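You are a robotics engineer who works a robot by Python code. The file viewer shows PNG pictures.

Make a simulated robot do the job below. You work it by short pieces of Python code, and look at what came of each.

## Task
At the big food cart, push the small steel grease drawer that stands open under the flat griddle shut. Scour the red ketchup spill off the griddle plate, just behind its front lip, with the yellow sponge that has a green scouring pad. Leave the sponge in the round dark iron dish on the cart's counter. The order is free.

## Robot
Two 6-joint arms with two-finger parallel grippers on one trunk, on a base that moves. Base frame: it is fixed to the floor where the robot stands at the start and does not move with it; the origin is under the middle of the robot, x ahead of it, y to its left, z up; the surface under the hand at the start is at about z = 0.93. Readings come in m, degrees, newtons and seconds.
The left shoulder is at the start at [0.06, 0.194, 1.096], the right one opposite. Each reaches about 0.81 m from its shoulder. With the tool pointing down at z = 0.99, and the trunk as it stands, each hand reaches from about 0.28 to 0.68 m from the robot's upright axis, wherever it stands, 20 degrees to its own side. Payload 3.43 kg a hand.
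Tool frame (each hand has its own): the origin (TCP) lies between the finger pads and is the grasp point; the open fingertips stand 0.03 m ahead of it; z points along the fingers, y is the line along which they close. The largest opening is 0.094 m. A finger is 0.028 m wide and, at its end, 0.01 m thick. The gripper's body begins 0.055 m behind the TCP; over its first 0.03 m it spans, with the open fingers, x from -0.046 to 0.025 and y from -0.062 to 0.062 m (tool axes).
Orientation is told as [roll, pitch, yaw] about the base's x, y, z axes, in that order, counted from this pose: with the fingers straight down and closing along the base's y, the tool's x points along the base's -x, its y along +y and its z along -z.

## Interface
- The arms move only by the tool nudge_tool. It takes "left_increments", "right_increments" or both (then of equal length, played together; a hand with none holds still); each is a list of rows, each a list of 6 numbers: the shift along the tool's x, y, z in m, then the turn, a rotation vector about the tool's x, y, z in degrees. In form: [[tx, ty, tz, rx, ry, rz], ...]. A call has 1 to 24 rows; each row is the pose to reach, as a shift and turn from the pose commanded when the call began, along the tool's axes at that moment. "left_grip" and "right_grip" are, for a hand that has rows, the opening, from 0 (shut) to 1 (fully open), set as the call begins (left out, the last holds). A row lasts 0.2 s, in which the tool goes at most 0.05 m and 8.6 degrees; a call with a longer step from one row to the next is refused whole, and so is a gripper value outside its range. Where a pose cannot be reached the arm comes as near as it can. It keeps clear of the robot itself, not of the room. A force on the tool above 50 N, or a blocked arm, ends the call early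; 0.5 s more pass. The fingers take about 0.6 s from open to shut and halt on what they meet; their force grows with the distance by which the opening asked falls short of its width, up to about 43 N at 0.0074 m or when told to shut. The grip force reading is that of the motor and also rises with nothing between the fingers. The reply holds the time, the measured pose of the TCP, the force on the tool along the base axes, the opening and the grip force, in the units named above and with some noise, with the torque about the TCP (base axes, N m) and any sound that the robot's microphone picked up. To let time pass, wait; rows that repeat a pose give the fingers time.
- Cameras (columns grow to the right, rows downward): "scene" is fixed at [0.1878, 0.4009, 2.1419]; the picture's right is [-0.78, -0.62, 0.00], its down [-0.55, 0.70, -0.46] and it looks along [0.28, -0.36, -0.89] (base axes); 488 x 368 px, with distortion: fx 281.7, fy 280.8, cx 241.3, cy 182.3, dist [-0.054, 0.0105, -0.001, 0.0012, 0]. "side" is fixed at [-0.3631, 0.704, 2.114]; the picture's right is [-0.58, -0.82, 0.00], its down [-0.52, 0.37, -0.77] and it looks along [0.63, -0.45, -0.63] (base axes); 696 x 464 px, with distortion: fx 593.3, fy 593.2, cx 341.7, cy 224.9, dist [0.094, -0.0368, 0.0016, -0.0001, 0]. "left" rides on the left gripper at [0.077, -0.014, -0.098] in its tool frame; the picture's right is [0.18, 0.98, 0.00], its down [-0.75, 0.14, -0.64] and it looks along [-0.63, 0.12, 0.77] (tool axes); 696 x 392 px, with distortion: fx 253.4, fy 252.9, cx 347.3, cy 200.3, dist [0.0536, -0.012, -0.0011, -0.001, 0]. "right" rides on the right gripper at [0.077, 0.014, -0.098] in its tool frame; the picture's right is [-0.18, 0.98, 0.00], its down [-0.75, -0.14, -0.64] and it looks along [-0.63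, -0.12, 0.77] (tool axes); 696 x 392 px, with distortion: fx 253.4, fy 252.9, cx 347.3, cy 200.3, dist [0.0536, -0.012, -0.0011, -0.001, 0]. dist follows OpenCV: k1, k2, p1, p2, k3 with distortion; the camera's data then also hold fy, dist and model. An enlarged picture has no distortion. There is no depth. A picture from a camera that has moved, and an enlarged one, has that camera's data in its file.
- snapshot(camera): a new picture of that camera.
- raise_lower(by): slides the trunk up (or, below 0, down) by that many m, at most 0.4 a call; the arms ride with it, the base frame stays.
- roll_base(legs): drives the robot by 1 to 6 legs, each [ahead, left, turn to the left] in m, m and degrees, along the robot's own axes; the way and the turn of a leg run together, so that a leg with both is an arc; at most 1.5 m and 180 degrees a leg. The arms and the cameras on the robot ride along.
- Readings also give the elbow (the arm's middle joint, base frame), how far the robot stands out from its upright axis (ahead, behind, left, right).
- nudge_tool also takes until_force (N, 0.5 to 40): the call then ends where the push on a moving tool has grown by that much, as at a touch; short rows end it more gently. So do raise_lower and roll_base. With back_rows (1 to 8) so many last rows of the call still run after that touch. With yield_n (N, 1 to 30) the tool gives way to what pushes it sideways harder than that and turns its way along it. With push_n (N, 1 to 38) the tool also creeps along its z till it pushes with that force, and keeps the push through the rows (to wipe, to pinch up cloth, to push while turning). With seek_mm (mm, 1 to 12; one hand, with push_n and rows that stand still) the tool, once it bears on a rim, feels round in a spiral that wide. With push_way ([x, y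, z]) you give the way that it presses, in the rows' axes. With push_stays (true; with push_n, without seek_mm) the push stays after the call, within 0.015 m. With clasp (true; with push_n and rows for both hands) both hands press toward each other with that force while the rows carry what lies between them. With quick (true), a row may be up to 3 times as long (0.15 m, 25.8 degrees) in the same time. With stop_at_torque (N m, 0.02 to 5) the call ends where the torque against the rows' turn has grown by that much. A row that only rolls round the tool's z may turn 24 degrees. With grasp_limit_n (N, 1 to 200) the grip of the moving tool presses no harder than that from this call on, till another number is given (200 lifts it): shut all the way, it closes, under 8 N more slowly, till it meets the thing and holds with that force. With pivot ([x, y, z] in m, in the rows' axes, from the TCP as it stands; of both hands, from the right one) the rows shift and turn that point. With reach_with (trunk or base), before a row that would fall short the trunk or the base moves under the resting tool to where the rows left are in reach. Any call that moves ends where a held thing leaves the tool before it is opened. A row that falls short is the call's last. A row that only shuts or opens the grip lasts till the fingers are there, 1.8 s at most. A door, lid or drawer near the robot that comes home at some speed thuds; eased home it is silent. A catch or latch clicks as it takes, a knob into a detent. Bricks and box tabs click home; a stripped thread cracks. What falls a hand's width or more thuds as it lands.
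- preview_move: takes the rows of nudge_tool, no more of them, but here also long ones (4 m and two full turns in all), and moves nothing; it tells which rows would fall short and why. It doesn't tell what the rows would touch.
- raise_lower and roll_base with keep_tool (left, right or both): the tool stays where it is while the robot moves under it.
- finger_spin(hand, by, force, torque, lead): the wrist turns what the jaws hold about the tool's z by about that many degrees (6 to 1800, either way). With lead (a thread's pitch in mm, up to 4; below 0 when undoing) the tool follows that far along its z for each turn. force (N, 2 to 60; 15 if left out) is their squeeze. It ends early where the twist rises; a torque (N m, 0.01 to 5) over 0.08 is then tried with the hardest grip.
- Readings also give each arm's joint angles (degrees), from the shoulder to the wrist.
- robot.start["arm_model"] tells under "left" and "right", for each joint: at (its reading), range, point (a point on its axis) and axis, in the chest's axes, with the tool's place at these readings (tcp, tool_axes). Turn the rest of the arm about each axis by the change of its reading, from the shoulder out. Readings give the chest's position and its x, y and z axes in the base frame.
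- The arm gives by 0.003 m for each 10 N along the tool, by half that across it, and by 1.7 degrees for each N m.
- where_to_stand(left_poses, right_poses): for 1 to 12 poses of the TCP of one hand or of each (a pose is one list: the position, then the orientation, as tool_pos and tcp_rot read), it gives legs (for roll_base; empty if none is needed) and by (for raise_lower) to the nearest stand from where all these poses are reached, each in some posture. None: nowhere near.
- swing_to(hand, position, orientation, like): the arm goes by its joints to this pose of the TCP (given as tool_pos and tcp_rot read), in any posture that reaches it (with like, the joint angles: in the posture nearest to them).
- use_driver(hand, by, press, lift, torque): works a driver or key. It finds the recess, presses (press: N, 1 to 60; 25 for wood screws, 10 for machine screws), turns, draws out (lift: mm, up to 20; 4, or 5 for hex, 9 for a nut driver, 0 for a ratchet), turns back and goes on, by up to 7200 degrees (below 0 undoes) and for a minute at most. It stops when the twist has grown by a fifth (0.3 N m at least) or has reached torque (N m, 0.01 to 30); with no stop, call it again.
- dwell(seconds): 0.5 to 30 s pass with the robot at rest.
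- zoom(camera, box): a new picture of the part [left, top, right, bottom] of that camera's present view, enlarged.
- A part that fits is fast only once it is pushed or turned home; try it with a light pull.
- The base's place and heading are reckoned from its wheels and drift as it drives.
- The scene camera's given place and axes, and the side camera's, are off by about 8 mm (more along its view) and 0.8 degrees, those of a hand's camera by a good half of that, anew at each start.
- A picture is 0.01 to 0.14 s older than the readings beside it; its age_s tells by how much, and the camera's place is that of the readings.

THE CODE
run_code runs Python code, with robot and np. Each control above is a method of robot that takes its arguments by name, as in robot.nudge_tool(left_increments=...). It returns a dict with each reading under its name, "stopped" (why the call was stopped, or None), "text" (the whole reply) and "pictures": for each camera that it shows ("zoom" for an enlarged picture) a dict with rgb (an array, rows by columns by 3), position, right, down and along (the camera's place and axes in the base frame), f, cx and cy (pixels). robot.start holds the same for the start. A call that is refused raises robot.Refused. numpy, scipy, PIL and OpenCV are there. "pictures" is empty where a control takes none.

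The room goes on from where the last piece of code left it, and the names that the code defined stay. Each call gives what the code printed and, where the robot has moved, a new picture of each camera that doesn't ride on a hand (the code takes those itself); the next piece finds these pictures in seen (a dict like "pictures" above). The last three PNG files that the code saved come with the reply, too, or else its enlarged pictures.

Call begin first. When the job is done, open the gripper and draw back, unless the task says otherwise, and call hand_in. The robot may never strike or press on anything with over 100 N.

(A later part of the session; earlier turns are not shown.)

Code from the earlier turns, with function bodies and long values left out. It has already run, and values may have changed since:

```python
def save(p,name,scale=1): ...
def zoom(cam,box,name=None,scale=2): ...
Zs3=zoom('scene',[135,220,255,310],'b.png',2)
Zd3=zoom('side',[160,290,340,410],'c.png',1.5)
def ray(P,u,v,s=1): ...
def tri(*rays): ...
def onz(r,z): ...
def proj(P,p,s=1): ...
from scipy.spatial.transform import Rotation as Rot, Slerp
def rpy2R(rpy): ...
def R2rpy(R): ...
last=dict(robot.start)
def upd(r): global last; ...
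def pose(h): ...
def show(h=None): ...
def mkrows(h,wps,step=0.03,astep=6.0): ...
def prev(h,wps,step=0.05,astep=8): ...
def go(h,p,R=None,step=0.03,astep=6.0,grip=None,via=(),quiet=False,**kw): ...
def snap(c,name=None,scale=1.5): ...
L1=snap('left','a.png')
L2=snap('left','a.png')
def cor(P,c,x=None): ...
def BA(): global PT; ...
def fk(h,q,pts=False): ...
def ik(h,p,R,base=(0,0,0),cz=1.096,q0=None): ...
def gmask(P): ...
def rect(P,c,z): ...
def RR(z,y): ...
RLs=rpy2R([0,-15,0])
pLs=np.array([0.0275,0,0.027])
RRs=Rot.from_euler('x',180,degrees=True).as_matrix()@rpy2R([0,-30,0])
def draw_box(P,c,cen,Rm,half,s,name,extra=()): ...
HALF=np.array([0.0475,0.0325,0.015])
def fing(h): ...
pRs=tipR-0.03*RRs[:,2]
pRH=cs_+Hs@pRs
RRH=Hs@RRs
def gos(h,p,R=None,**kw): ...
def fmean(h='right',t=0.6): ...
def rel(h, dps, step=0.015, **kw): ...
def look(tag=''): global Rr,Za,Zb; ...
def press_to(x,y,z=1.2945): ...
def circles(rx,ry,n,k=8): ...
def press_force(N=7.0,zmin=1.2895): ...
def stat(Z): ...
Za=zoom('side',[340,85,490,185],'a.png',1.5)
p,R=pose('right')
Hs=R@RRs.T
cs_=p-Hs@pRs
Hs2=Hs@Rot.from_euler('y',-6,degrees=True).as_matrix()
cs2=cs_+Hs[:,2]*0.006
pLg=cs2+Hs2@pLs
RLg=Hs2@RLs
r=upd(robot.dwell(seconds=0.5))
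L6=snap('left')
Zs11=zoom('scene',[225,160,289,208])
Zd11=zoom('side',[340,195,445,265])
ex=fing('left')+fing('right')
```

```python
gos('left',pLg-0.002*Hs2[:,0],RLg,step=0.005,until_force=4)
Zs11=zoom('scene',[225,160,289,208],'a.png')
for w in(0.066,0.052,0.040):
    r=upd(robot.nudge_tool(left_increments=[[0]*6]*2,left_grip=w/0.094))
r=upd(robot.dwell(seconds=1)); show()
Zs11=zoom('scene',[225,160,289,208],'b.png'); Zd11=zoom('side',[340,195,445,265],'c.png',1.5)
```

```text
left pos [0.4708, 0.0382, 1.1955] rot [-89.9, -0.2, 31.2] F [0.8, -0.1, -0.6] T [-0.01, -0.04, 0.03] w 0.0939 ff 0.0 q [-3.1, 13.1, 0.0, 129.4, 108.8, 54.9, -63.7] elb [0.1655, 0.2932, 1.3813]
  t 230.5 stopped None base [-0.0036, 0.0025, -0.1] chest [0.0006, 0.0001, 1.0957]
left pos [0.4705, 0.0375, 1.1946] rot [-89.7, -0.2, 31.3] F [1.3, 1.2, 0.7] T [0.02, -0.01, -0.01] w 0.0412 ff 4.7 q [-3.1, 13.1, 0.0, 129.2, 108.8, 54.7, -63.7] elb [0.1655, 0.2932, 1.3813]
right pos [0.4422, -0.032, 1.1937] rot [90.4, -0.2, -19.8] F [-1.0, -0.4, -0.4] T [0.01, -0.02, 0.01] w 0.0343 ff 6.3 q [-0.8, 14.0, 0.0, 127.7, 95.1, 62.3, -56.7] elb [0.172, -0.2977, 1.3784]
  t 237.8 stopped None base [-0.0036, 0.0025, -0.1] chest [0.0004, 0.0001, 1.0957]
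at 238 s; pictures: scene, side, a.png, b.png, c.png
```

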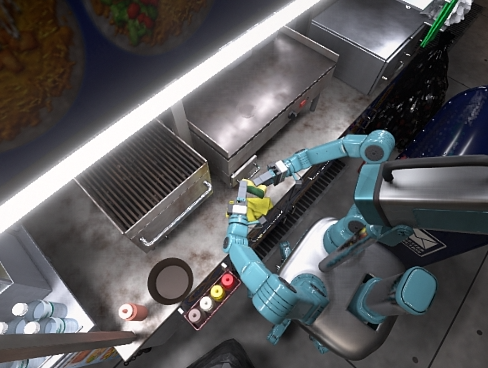

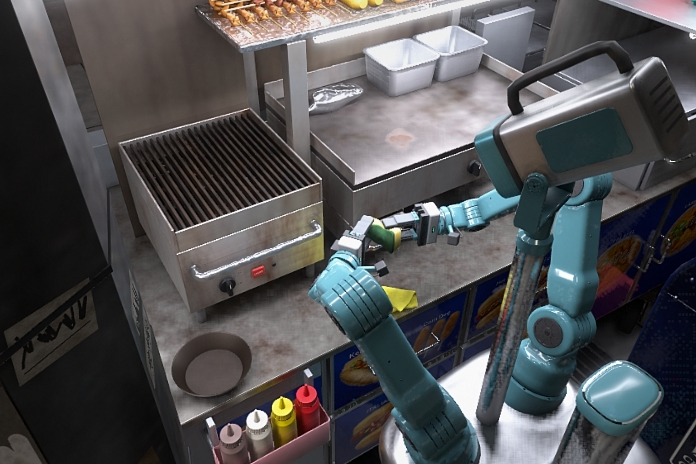

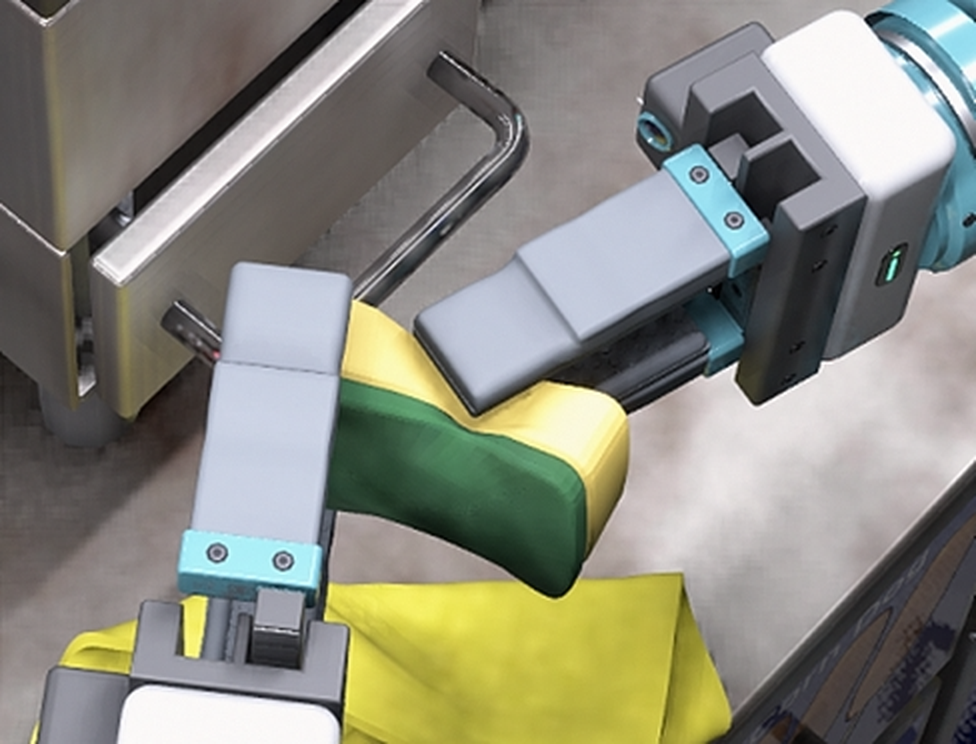

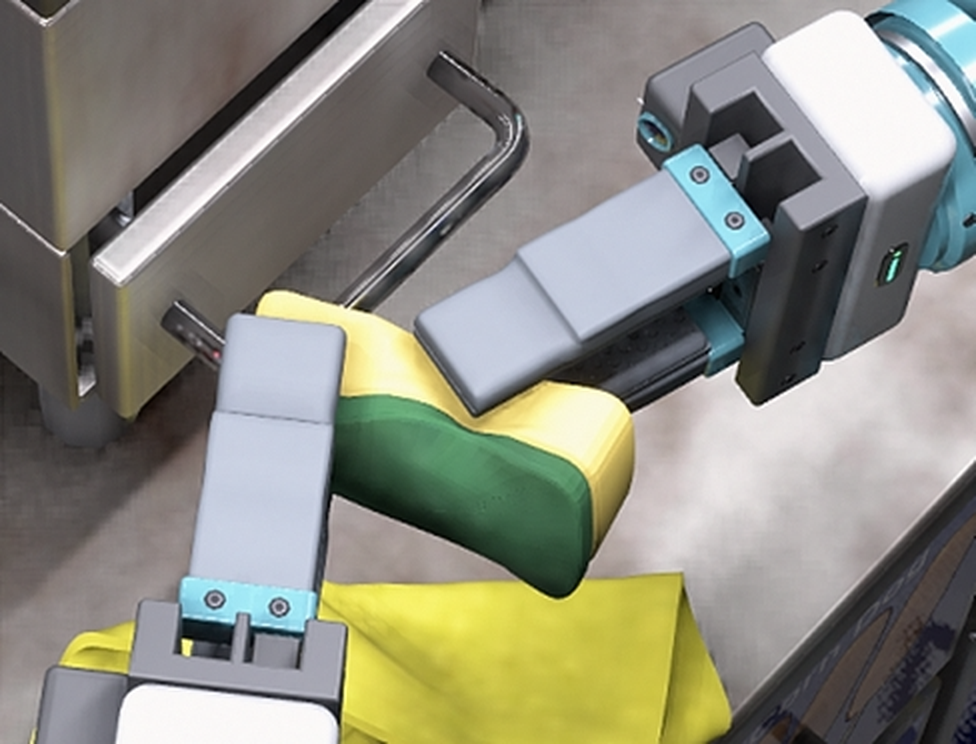

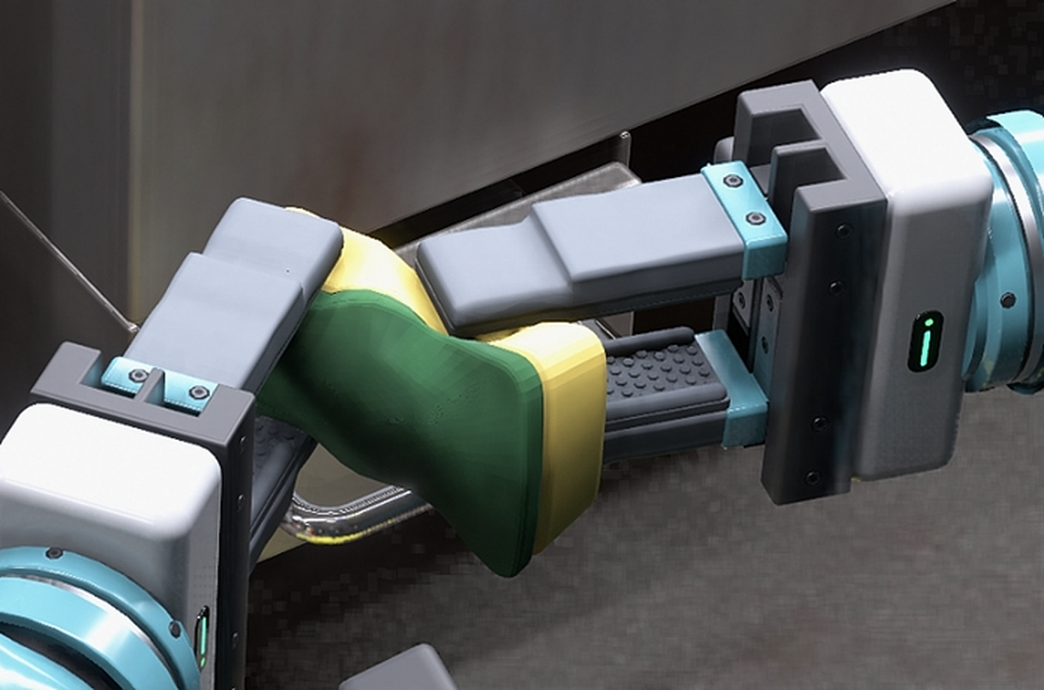

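```python
r=upd(robot.nudge_tool(left_increments=[[0]*6]*2,left_grip=0.035/0.094)); r=upd(robot.dwell(seconds=0.6))
for w in(0.046,0.058,0.072,0.094):
    r=upd(robot.nudge_tool(right_increments=[[0]*6]*2,right_grip=w/0.094))
show()
p,R=pose('right')
gos('right',p-0.07*Hs[:,2],R,step=0.008)
r=upd(robot.dwell(seconds=0.6)); show('left')
p,R=pose('left'); Hs3=R@RLs.T; cs3=p-Hs3@(pLs-[0.002,0,0])
L6=snap('left'); Zs11=zoom('scene',[225,160,289,208]); Zd11=zoom('side',[340,195,445,265])
ex=fing('left')
draw_box(L6,'left',cs3,Hs3,HALF,1.5,'a.png',ex);draw_box(Zs11,'scene',cs3,Hs3,HALF,2,'b.png',ex);draw_box(Zd11,'side',cs3,Hs3,HALF,1.5,'c.png',ex)
Q=cor(Zs3,'scene')
print('bottom',[onz(ray(Q,*uv,2),0.932) for uv in((177,520),(440,495),(325,371),(293,645))])
print('rim',[onz(ray(Q,*uv,2),0.97) for uv in((105,520),(480,480),(310,306),(275,696))])
Q=cor(Zd3,'side')
print('rim side',[onz(ray(Q,*uv,1.5),0.97) for uv in((75,460),(531,385),(335,240),(260,612))])
print('pink bottle',tri(ray(cor(L1,'left'),982,490,1.5),ray(cor(L2,'left'),959,354,1.5)))
```

```text
left pos [0.4717, 0.0392, 1.1944] rot [-89.7, -0.3, 31.3] F [-0.1, 0.8, -0.6] T [0.0, 0.02, -0.02] w 0.0368 ff 6.6 q [-3.1, 13.1, 0.0, 129.2, 108.8, 54.7, -63.7] elb [0.1655, 0.2932, 1.3813]
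right pos [0.4421, -0.0322, 1.1938] rot [90.4, -0.3, -19.7] F [-0.1, 1.1, 0.0] T [-0.01, -0.03, 0.0] w 0.0939 ff 0.0 q [-0.7, 14.1, 0.0, 127.7, 95.1, 62.4, -56.7] elb [0.172, -0.2977, 1.3784]
  t 242.6 stopped None base [-0.0036, 0.0025, -0.1] chest [0.0004, 0.0001, 1.0957]
right pos [0.455, -0.1003, 1.1935] rot [90.4, -0.2, -19.7] F [-0.2, 0.3, 0.2] T [0.0, -0.04, 0.02] w 0.0939 ff 0.0 q [10.6, 13.7, 0.0, 121.9, 83.8, 69.9, -50.0] elb [0.1683, -0.3164, 1.3716]
  t 244.8 stopped None base [-0.0036, 0.0025, -0.1] chest [0.0005, 0.0001, 1.0957]
left pos [0.4718, 0.0392, 1.1943] rot [-89.7, -0.2, 31.3] F [0.1, -0.2, -0.4] T [0.01, -0.04, 0.01] w 0.0368 ff 6.4 q [-3.1, 13.1, 0.0, 129.2, 108.8, 54.7, -63.7] elb [0.1655, 0.2932, 1.3813]
  t 245.4 stopped None base [-0.0036, 0.0025, -0.1] chest [0.0005, 0.0001, 1.0957]
bottom [array([0.5594, 0.4927, 0.932 ]), array([0.4643, 0.3999, 0.932 ]), array([0.554 , 0.3932, 0.932 ]), array([0.4714, 0.4969, 0.932 ])]
rim [array([0.5752, 0.5121, 0.97  ]), array([0.4452, 0.3824, 0.97  ]), array([0.5719, 0.3753, 0.97  ]), array([0.453, 0.515, 0.97 ])]
rim side [array([0.5457, 0.5303, 0.97  ]), array([0.4733, 0.3625, 0.97  ]), array([0.5888, 0.3941, 0.97  ]), array([0.4379, 0.5004, 0.97  ])]
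pink bottle (array([0.5167, 0.6015, 1.1389]), [0.0003, 0.0003])
at 245 s; pictures: scene, side, a.png, b.png, c.png
```

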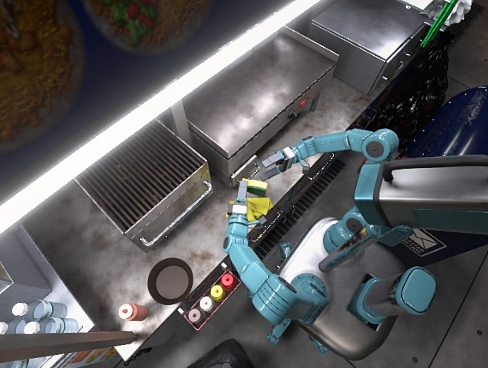

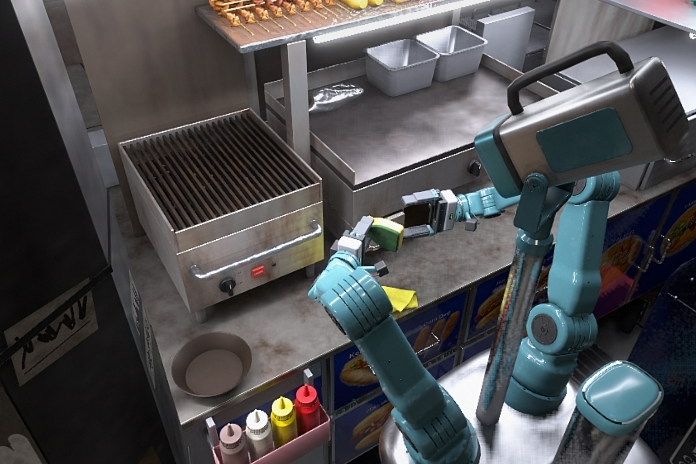

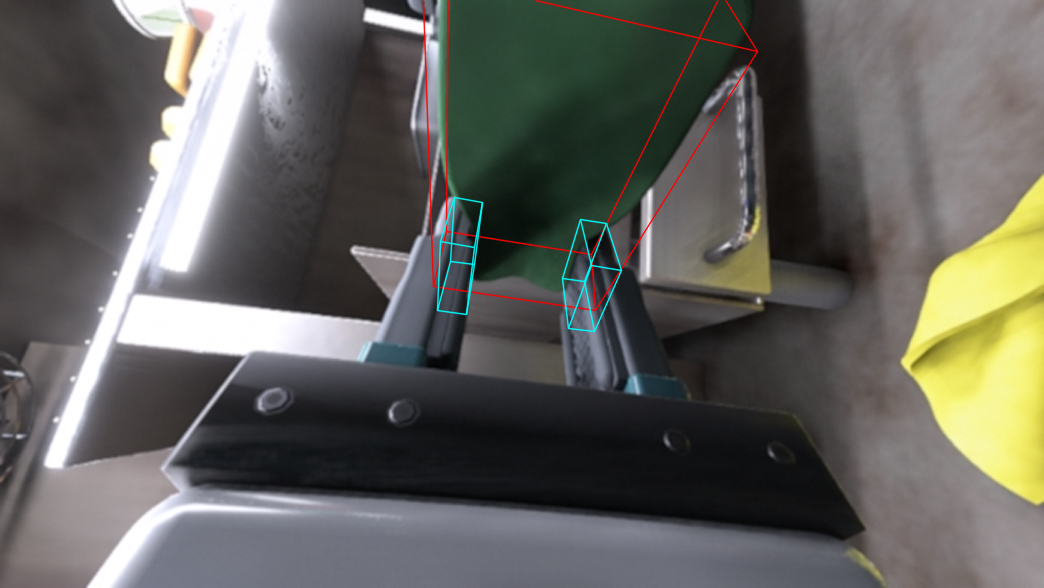

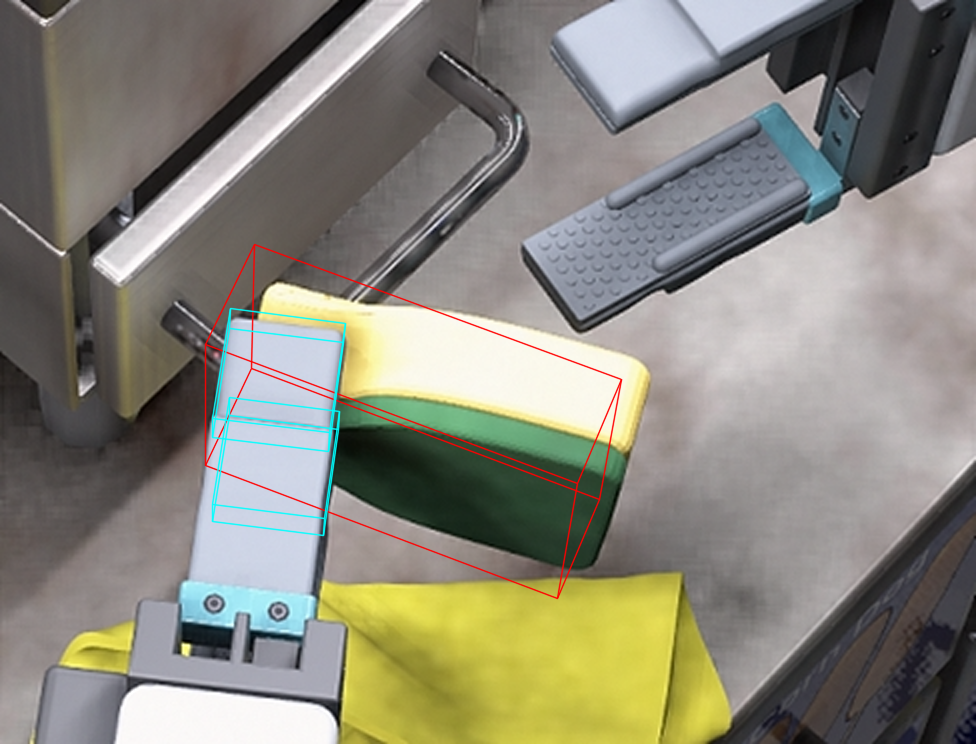

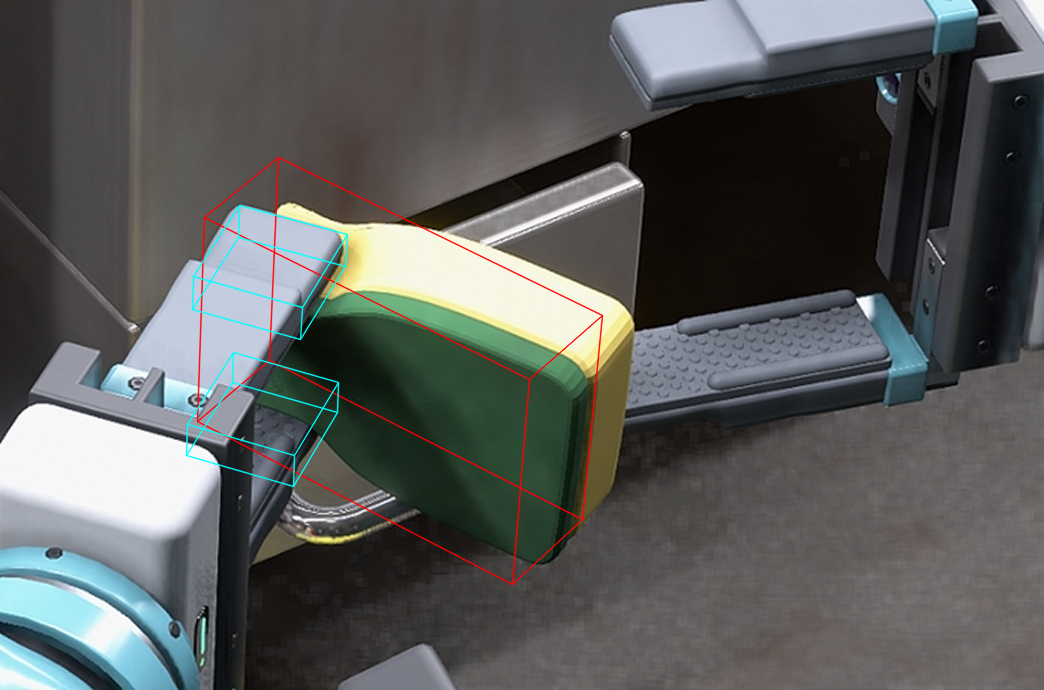

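```python
gos('right',[0.36,-0.25,1.2],[0,-15,0],step=0.02,astep=5)
gos('left',[0.45,0.25,1.13],[0,-8,10],step=0.015,astep=4.5)
Zg=zoom('side',[170,200,340,313],'a.png',1.5); Zh=zoom('scene',[120,165,230,248],'b.png')
L7=snap('left','c.png')
```

```text
right pos [0.3598, -0.25, 1.1993] rot [-0.1, -14.9, -0.1] F [-0.6, -1.2, 0.0] T [0.01, 0.05, 0.0] w 0.0939 ff 0.0 q [-11.7, -11.8, 0.0, 111.9, -23.8, 70.1, 15.5] elb [0.029, -0.3113, 1.3933]
  t 249.7 stopped None base [-0.0036, 0.0025, -0.1] chest [-0.0009, -0.0003, 1.0952]
left pos [0.4496, 0.2489, 1.1313] rot [0.1, -7.8, 10.2] F [0.2, -0.1, -0.2] T [0.02, 0.0, 0.0] w 0.0368 ff 6.1 q [-5.6, 10.0, 0.0, 100.7, -24.3, 65.4, 23.7] elb [0.1474, 0.2933, 1.3859]
  t 254.3 stopped None base [-0.0036, 0.0025, -0.1] chest [-0.0013, -0.0004, 1.0952]
at 254 s; pictures: scene, side, a.png, b.png, c.png
```

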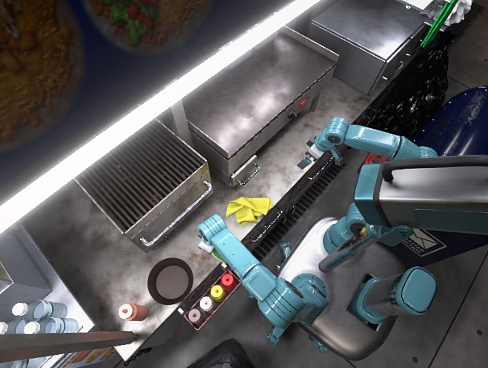

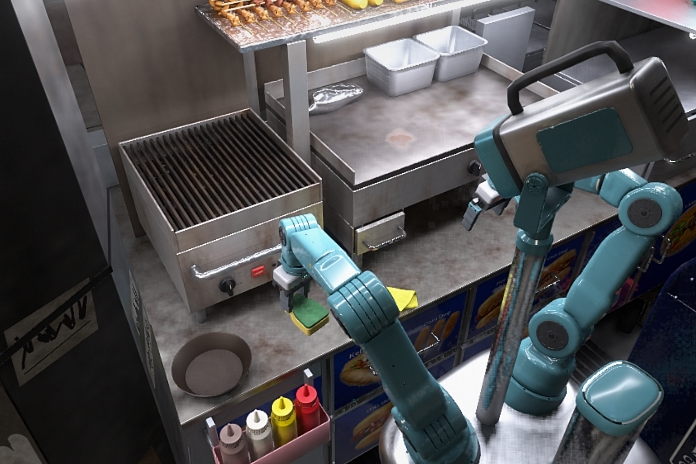

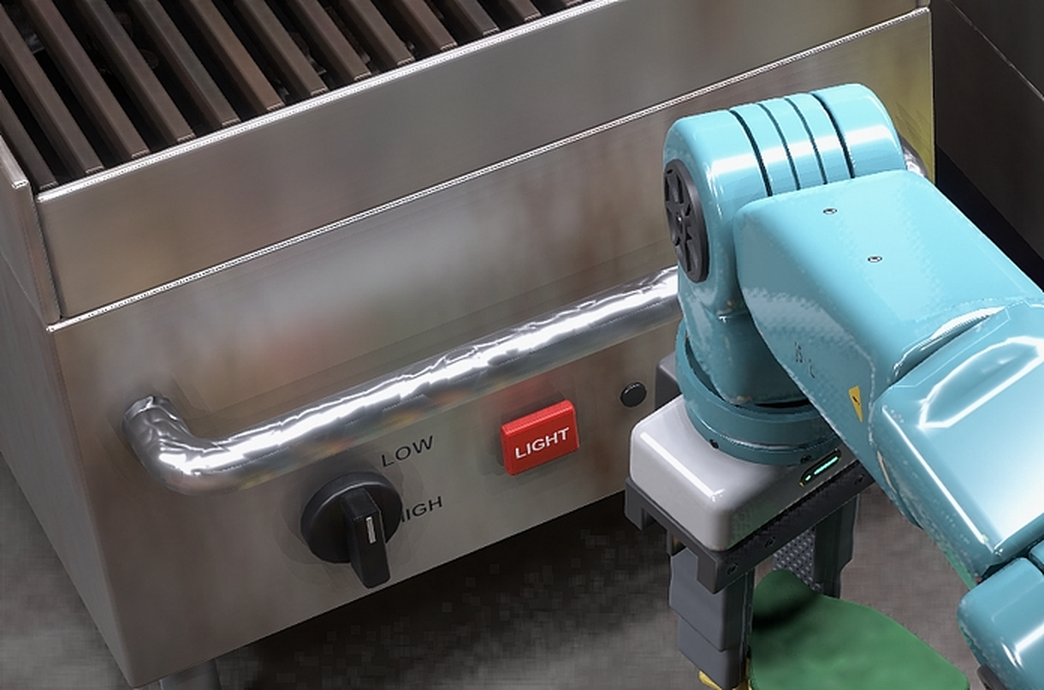

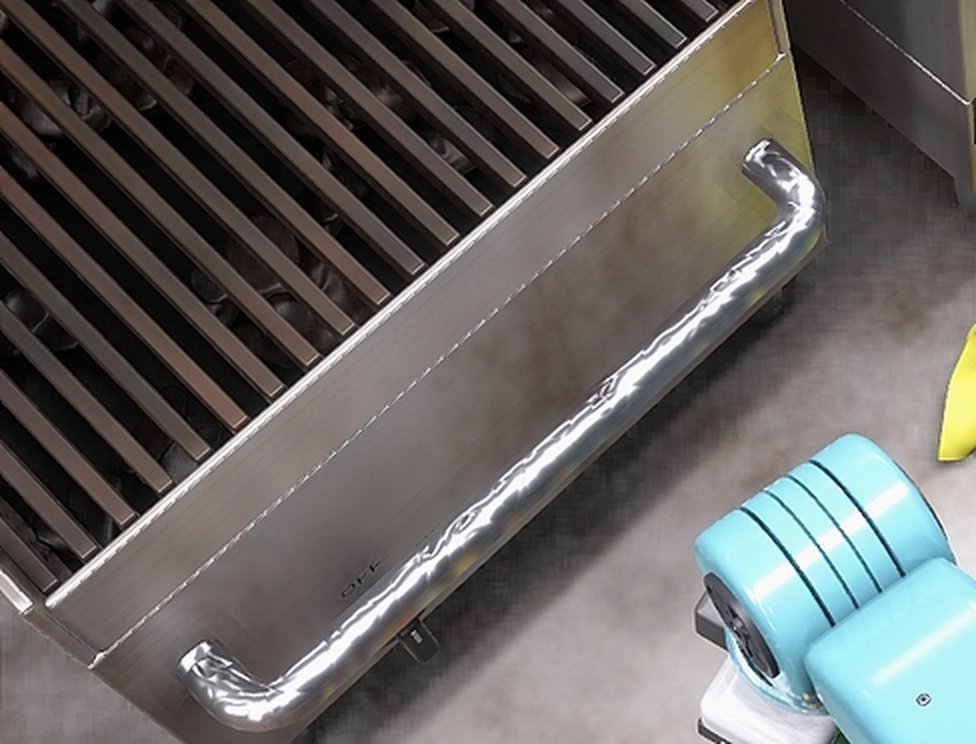

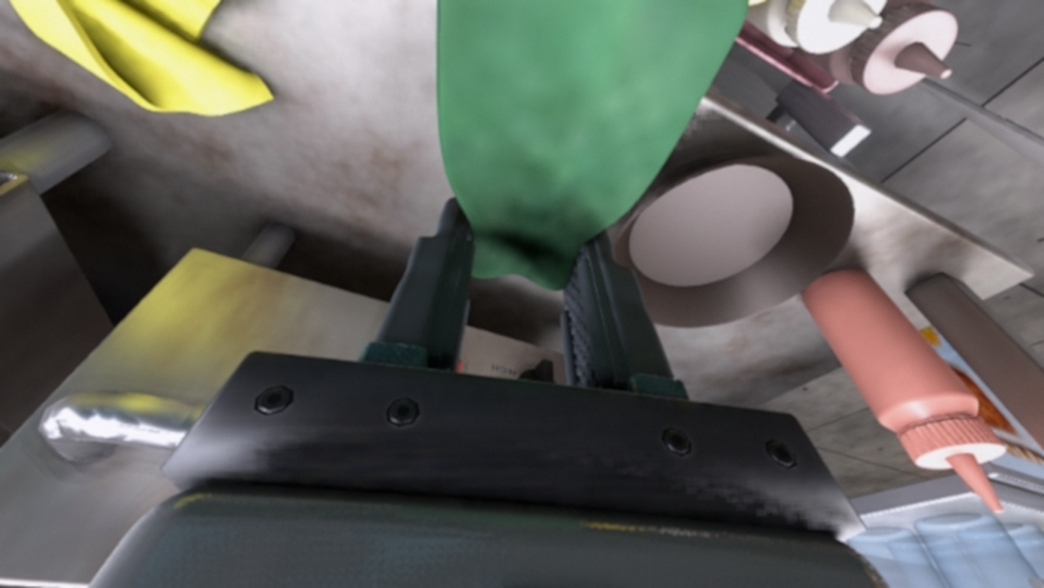

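```python
print('handle bend',tri(ray(cor(Zh,'scene'),252,708,2),ray(cor(Zg,'side'),190,468,1.5)))
print('handle root',tri(ray(cor(Zh,'scene'),197,660,2),ray(cor(Zg,'side'),145,415,1.5)))
print('knob tip',tri(ray(cor(Zh,'scene'),417,635,2),ray(cor(Zg,'side'),370,530,1.5)))
Q=cor(L7,'left')
pts=np.array([onz(ray(Q,*uv,1.5),0.932)[:2] for uv in((629,245),(650,203),(700,172),(750,165),(793,208),(765,257),(685,286),(640,270))])
A=np.c_[2*pts,np.ones(len(pts))]; s=np.linalg.lstsq(A,(pts**2).sum(1),rcond=None)[0]; print('dish bottom',s[:2],np.sqrt(s[2]+s[0]**2+s[1]**2))
RDs=rpy2R([0,-8,8]); fw=np.array([np.cos(np.radians(8)),np.sin(np.radians(8)),0])
pD=np.array([0.511,0.446,0])+fw*0.030+[0,0,0.932+0.015+0.027]
print(pD)
r=prev('left',[([0.48,0.43,1.06],RDs),(pD+[0,0,0.055],RDs),(pD,RDs)])
```

```text
handle bend (array([0.6162, 0.4016, 1.1407]), [0.0009, 0.0009])
handle root (array([0.6478, 0.4035, 1.1444]), [0.0005, 0.0005])
knob tip (array([0.6158, 0.3341, 1.0674]), [0.0003, 0.0003])
dish bottom [0.51622488 0.44918999] 0.06814616987835798
[0.54070804 0.45017519 0.974     ]
every row is in reach
at 254 s; pictures: scene, side
```

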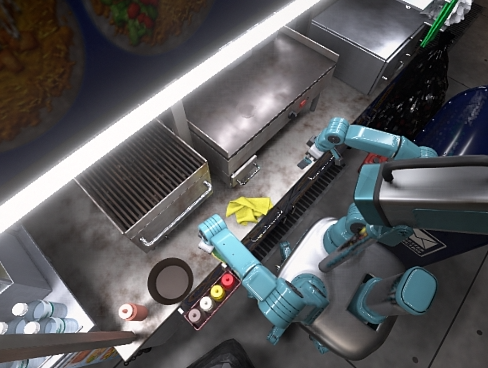

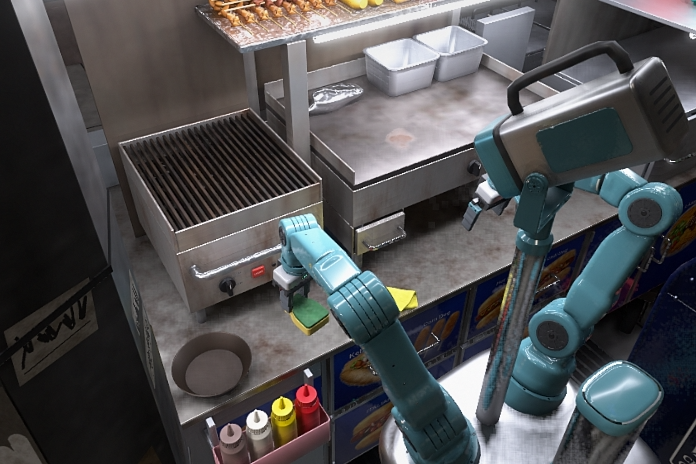

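```python
pD=np.array([0.513,0.447,0])+fw*0.030+[0,0,0.974]
gos('left',pD+[0,0,0.03],RDs,via=[([0.48,0.42,1.065],RDs),([0.525,0.449,1.03],RDs)],step=0.014)
r=upd(robot.dwell(seconds=0.6)); show('left')
L8=snap('left','a.png'); Zh=zoom('scene',[135,245,215,305],'b.png'); Zg=zoom('side',[150,300,300,400],'c.png',1.5)
```

```text
left pos [0.5431, 0.4528, 1.003] rot [-0.3, -8.1, 8.0] F [-0.6, -0.4, 0.7] T [-0.01, 0.04, -0.02] w 0.0368 ff 6.0 q [23.6, 36.6, 0.0, 69.2, -18.1, 59.2, -9.9] elb [0.2597, 0.3555, 1.2859]
  t 259.1 stopped None base [-0.0036, 0.0025, -0.1] chest [-0.0009, -0.0005, 1.0952]
left pos [0.5426, 0.4526, 1.0033] rot [-0.3, -8.1, 8.0] F [-0.3, -0.1, 0.0] T [-0.03, -0.01, 0.01] w 0.0368 ff 5.7 q [23.6, 36.5, 0.0, 69.4, -18.2, 59.1, -9.9] elb [0.2588, 0.3594, 1.2865]
  t 259.7 stopped None base [-0.0036, 0.0025, -0.1] chest [-0.0013, -0.0005, 1.0952]
at 260 s; pictures: scene, side, a.png, b.png, c.png
```

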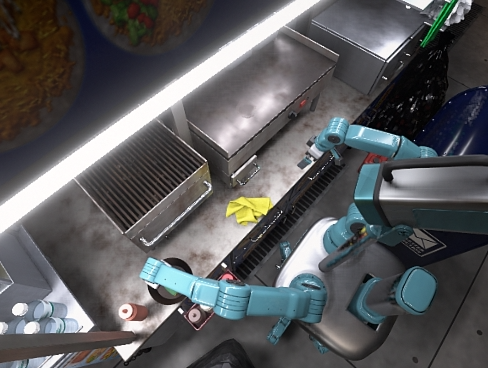

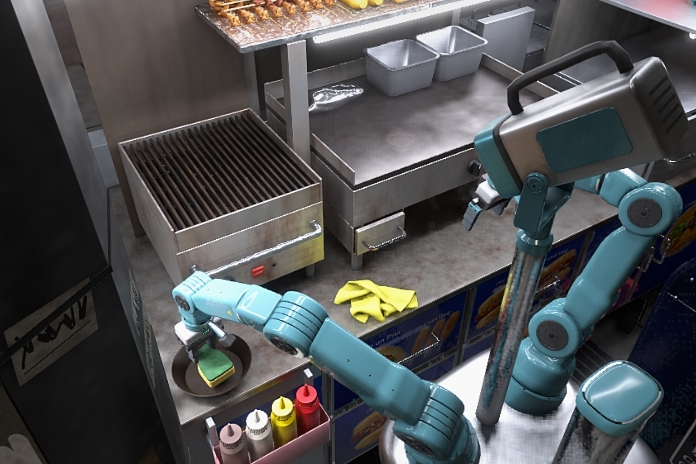

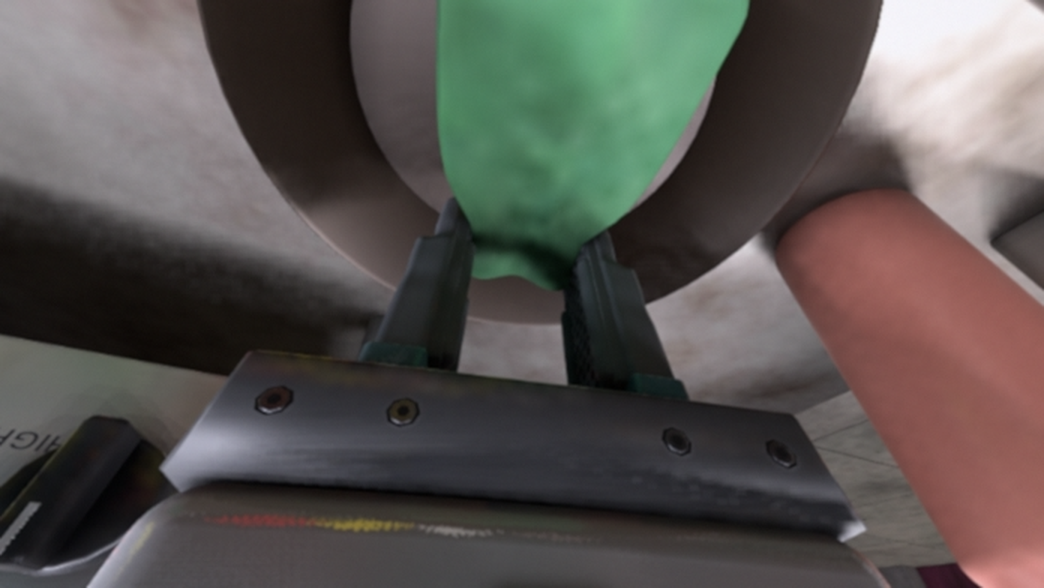

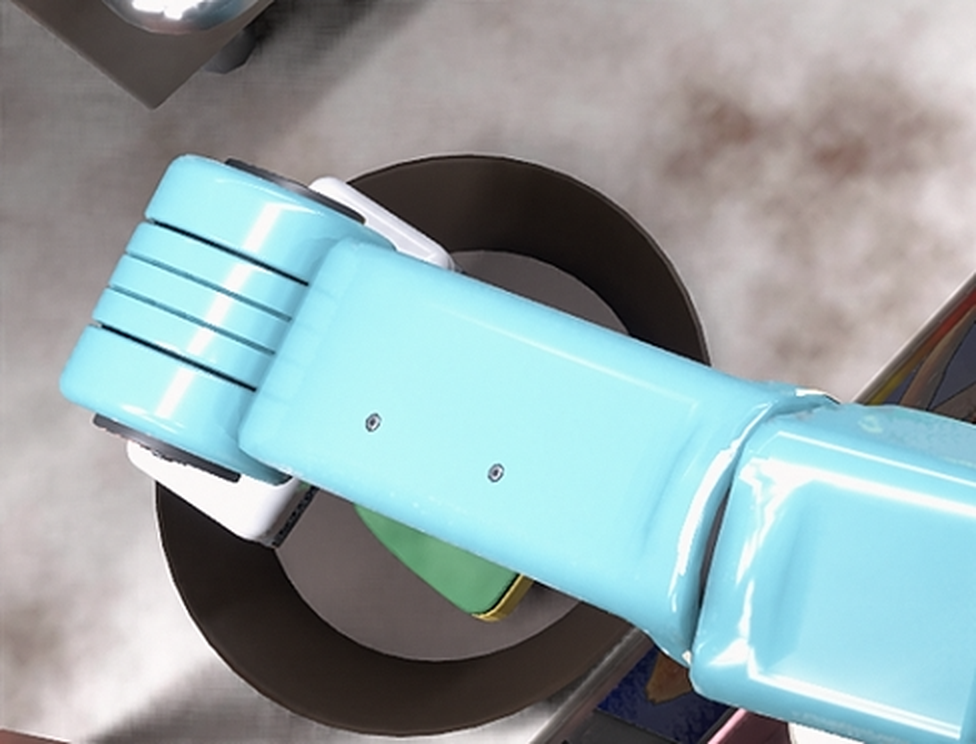

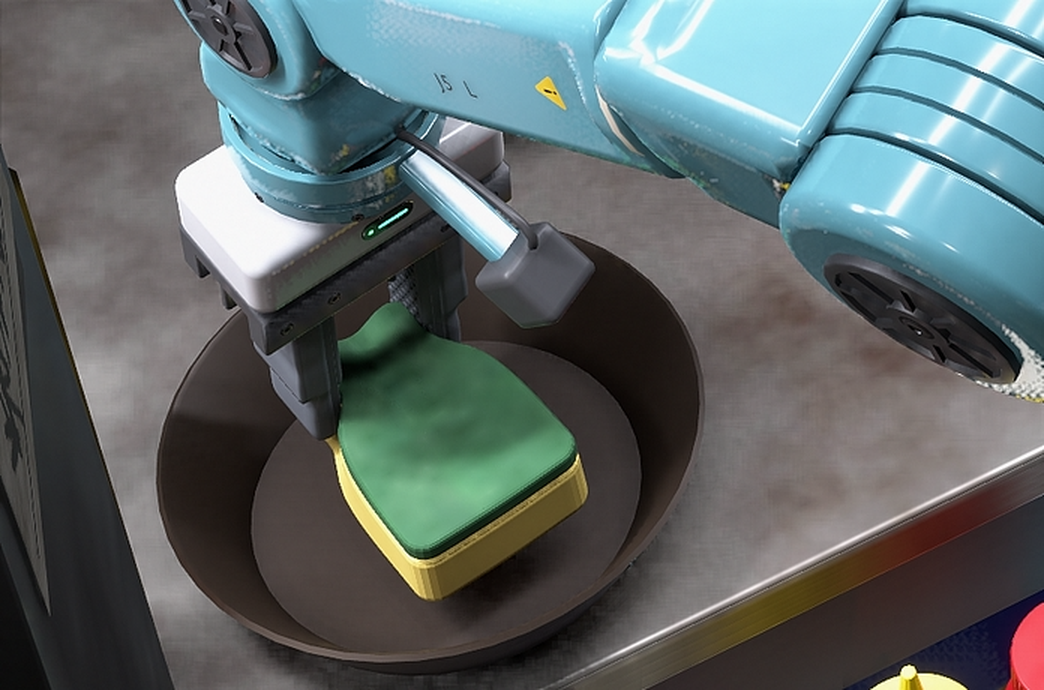

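```python
r=go('left',pD+[0,0,-0.001],RDs,step=0.003,until_force=2.5)
print(fmean('left'),last['left_tool_pos'])
for w in(0.050,0.062,0.075):
    r=upd(robot.nudge_tool(left_increments=[[0]*6]*3,left_grip=w/0.094)); show('left')
Zg=zoom('side',[150,300,300,400],'b.png',1.5)
p,R=pose('left')
gos('left',p+[-0.003,0,0.05],R,step=0.006)
Zg=zoom('side',[150,300,300,400],'c.png',1.5); L8=snap('left','a.png')
```

```text
left pos [0.543, 0.4508, 0.9789] rot [-0.2, -8.1, 8.0] F [0.6, 0.7, 1.8] T [0.0, 0.0, 0.0] w 0.0366 ff 6.7 q [24.4, 38.1, 0.0, 71.5, -18.7, 55.4, -9.4] elb [0.2622, 0.3602, 1.2803]
  t 262.5 stopped stopped in row 11 (left hand): the force on the tool changed by as much as was asked; the commanded pose now lies on the row's line, as far along as the tool got base [-0.0036, 0.0025, -0.1] chest [-0.0013, -0.0006, 1.0952]
[-0.5  0.   0.3] [0.543, 0.4508, 0.979]
left pos [0.5432, 0.4499, 0.9786] rot [-0.2, -8.1, 8.0] F [-0.4, -0.1, 0.8] T [0.02, 0.02, -0.02] w 0.0504 ff 3.3 q [24.5, 38.1, 0.0, 71.6, -18.7, 55.2, -9.3] elb [0.2622, 0.3602, 1.2803]
  t 264.1 stopped None base [-0.0036, 0.0025, -0.1] chest [-0.0012, -0.0005, 1.0952]
left pos [0.543, 0.4497, 0.9787] rot [-0.1, -8.5, 7.8] F [-0.2, -0.6, 0.8] T [-0.03, -0.01, -0.01] w 0.0618 ff 1.1 q [24.4, 37.7, 0.0, 72.5, -19.1, 54.4, -9.0] elb [0.2593, 0.3606, 1.281]
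  t 265.1 stopped None base [-0.0036, 0.0025, -0.1] chest [-0.0012, -0.0005, 1.0952]
left pos [0.543, 0.4497, 0.9787] rot [-0.1, -8.5, 7.8] F [0.2, -0.2, 0.1] T [0.01, 0.01, -0.04] w 0.0746 ff 0.1 q [24.4, 37.7, 0.0, 72.5, -19.1, 54.4, -9.0] elb [0.2593, 0.3606, 1.281]
  t 266.1 stopped None base [-0.0036, 0.0025, -0.1] chest [-0.0012, -0.0005, 1.0952]
left pos [0.541, 0.4491, 1.0285] rot [-0.1, -8.6, 7.8] F [0.1, 0.6, 0.2] T [-0.01, 0.01, 0.02] w 0.0746 ff 0.1 q [22.7, 34.2, 0.0, 69.0, -18.2, 61.5, -9.8] elb [0.2532, 0.3555, 1.2968]
  t 268.2 stopped None base [-0.0036, 0.0025, -0.1] chest [-0.0012, -0.0005, 1.0952]
at 268 s; pictures: scene, side, b.png, c.png, a.png
```

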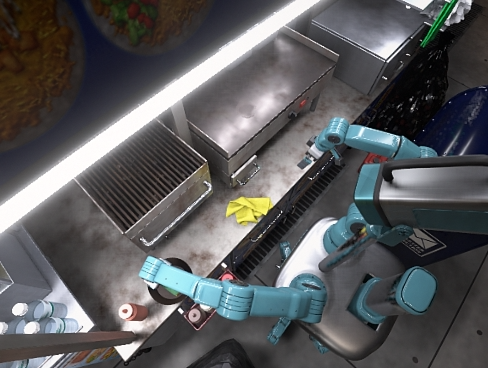

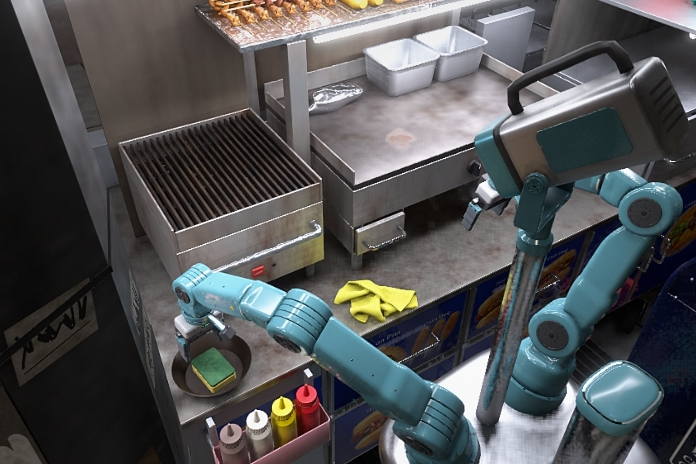

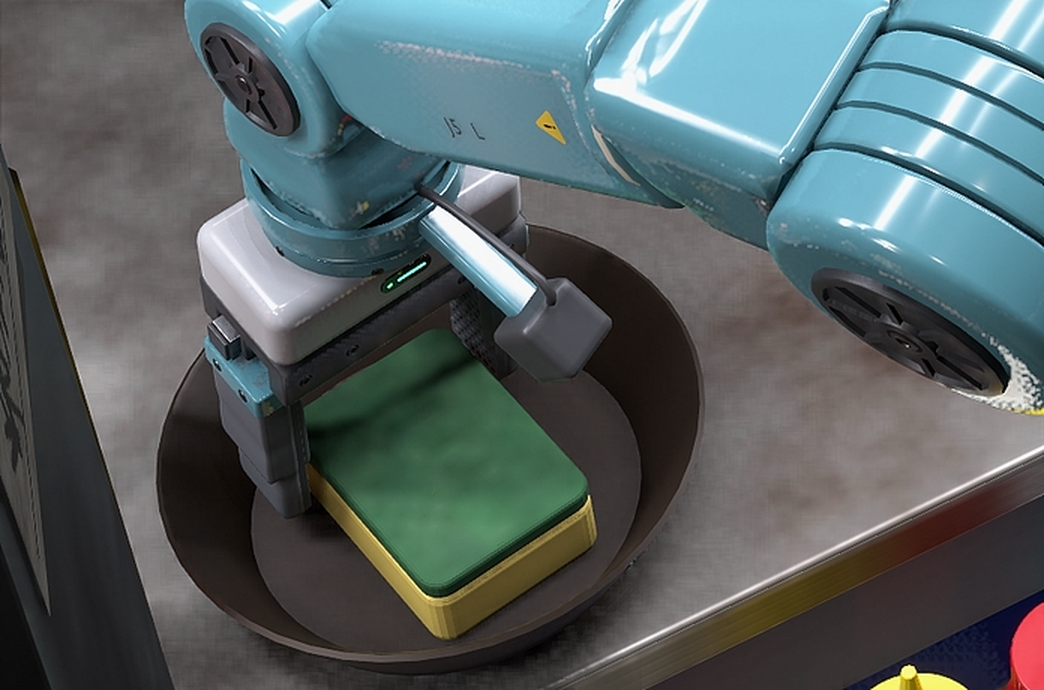

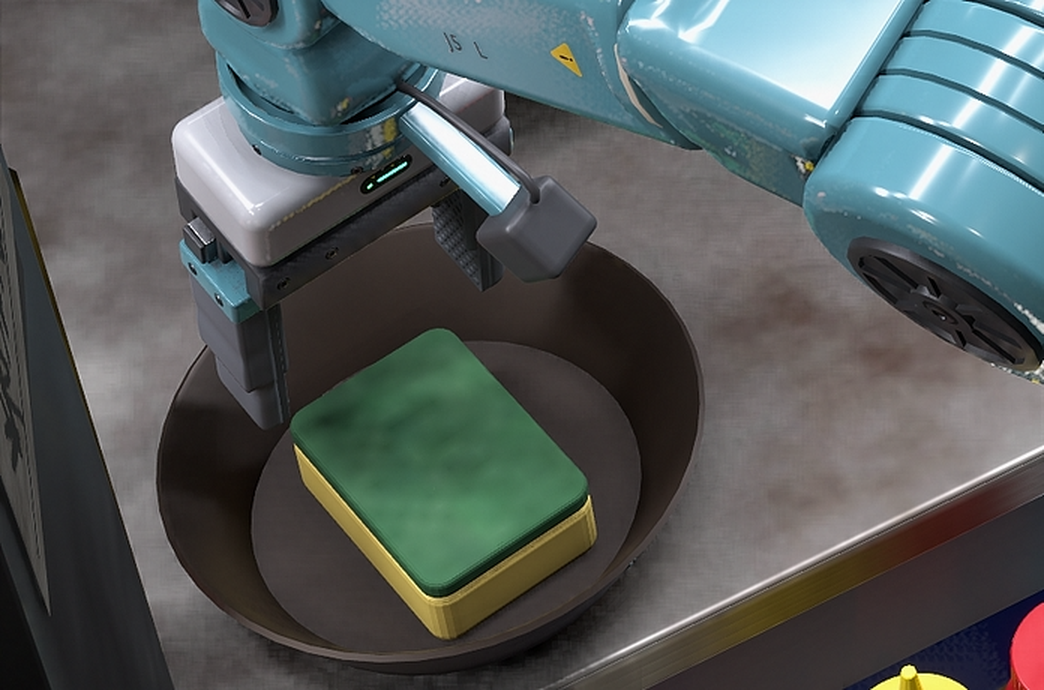

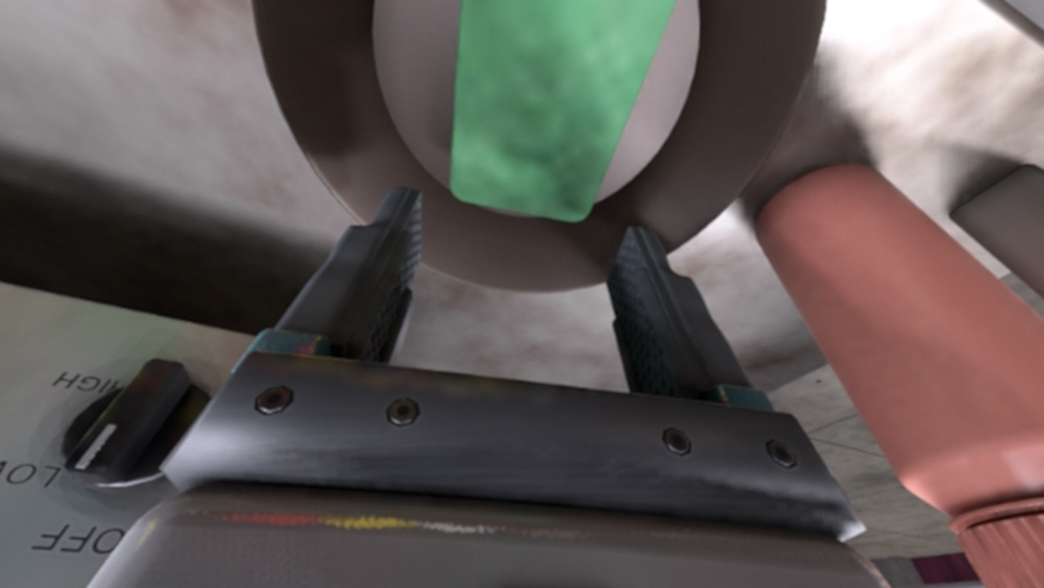

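```python
gos('left',[0.33,0.30,1.17],[0,0,0],via=[([0.48,0.43,1.08],RDs)],step=0.02,grip=1.0)
gos('right',[0.55,-0.28,1.36],[0,-35,0],via=[([0.40,-0.27,1.36],[0,-30,0])],step=0.02)
Rr=snap('right','a.png')
Rz=zoom('right',[200,40,500,210],'b.png',1.5)
```

```text
left pos [0.3306, 0.2995, 1.1712] rot [0.3, 0.5, 0.4] F [-0.1, 0.0, 0.0] T [-0.02, -0.02, 0.0] w 0.0938 ff 0.1 q [0.3, -7.9, 0.0, 109.2, -20.7, 79.8, 4.0] elb [0.0478, 0.3042, 1.3985]
  t 271.9 stopped None base [-0.0036, 0.0025, -0.1] chest [-0.0013, -0.0005, 1.0952]
right pos [0.5505, -0.2796, 1.3593] rot [-0.1, -35.2, 0.1] F [-0.1, -0.5, -0.7] T [-0.03, -0.06, 0.02] w 0.0939 ff 0.0 q [-10.3, 18.9, 0.0, 47.4, -22.6, 80.5, 0.9] elb [0.1941, -0.2697, 1.3759]
  t 276.4 stopped None base [-0.0036, 0.0025, -0.1] chest [-0.0014, -0.0004, 1.0948]
at 276 s; pictures: scene, side, a.png, b.png
```

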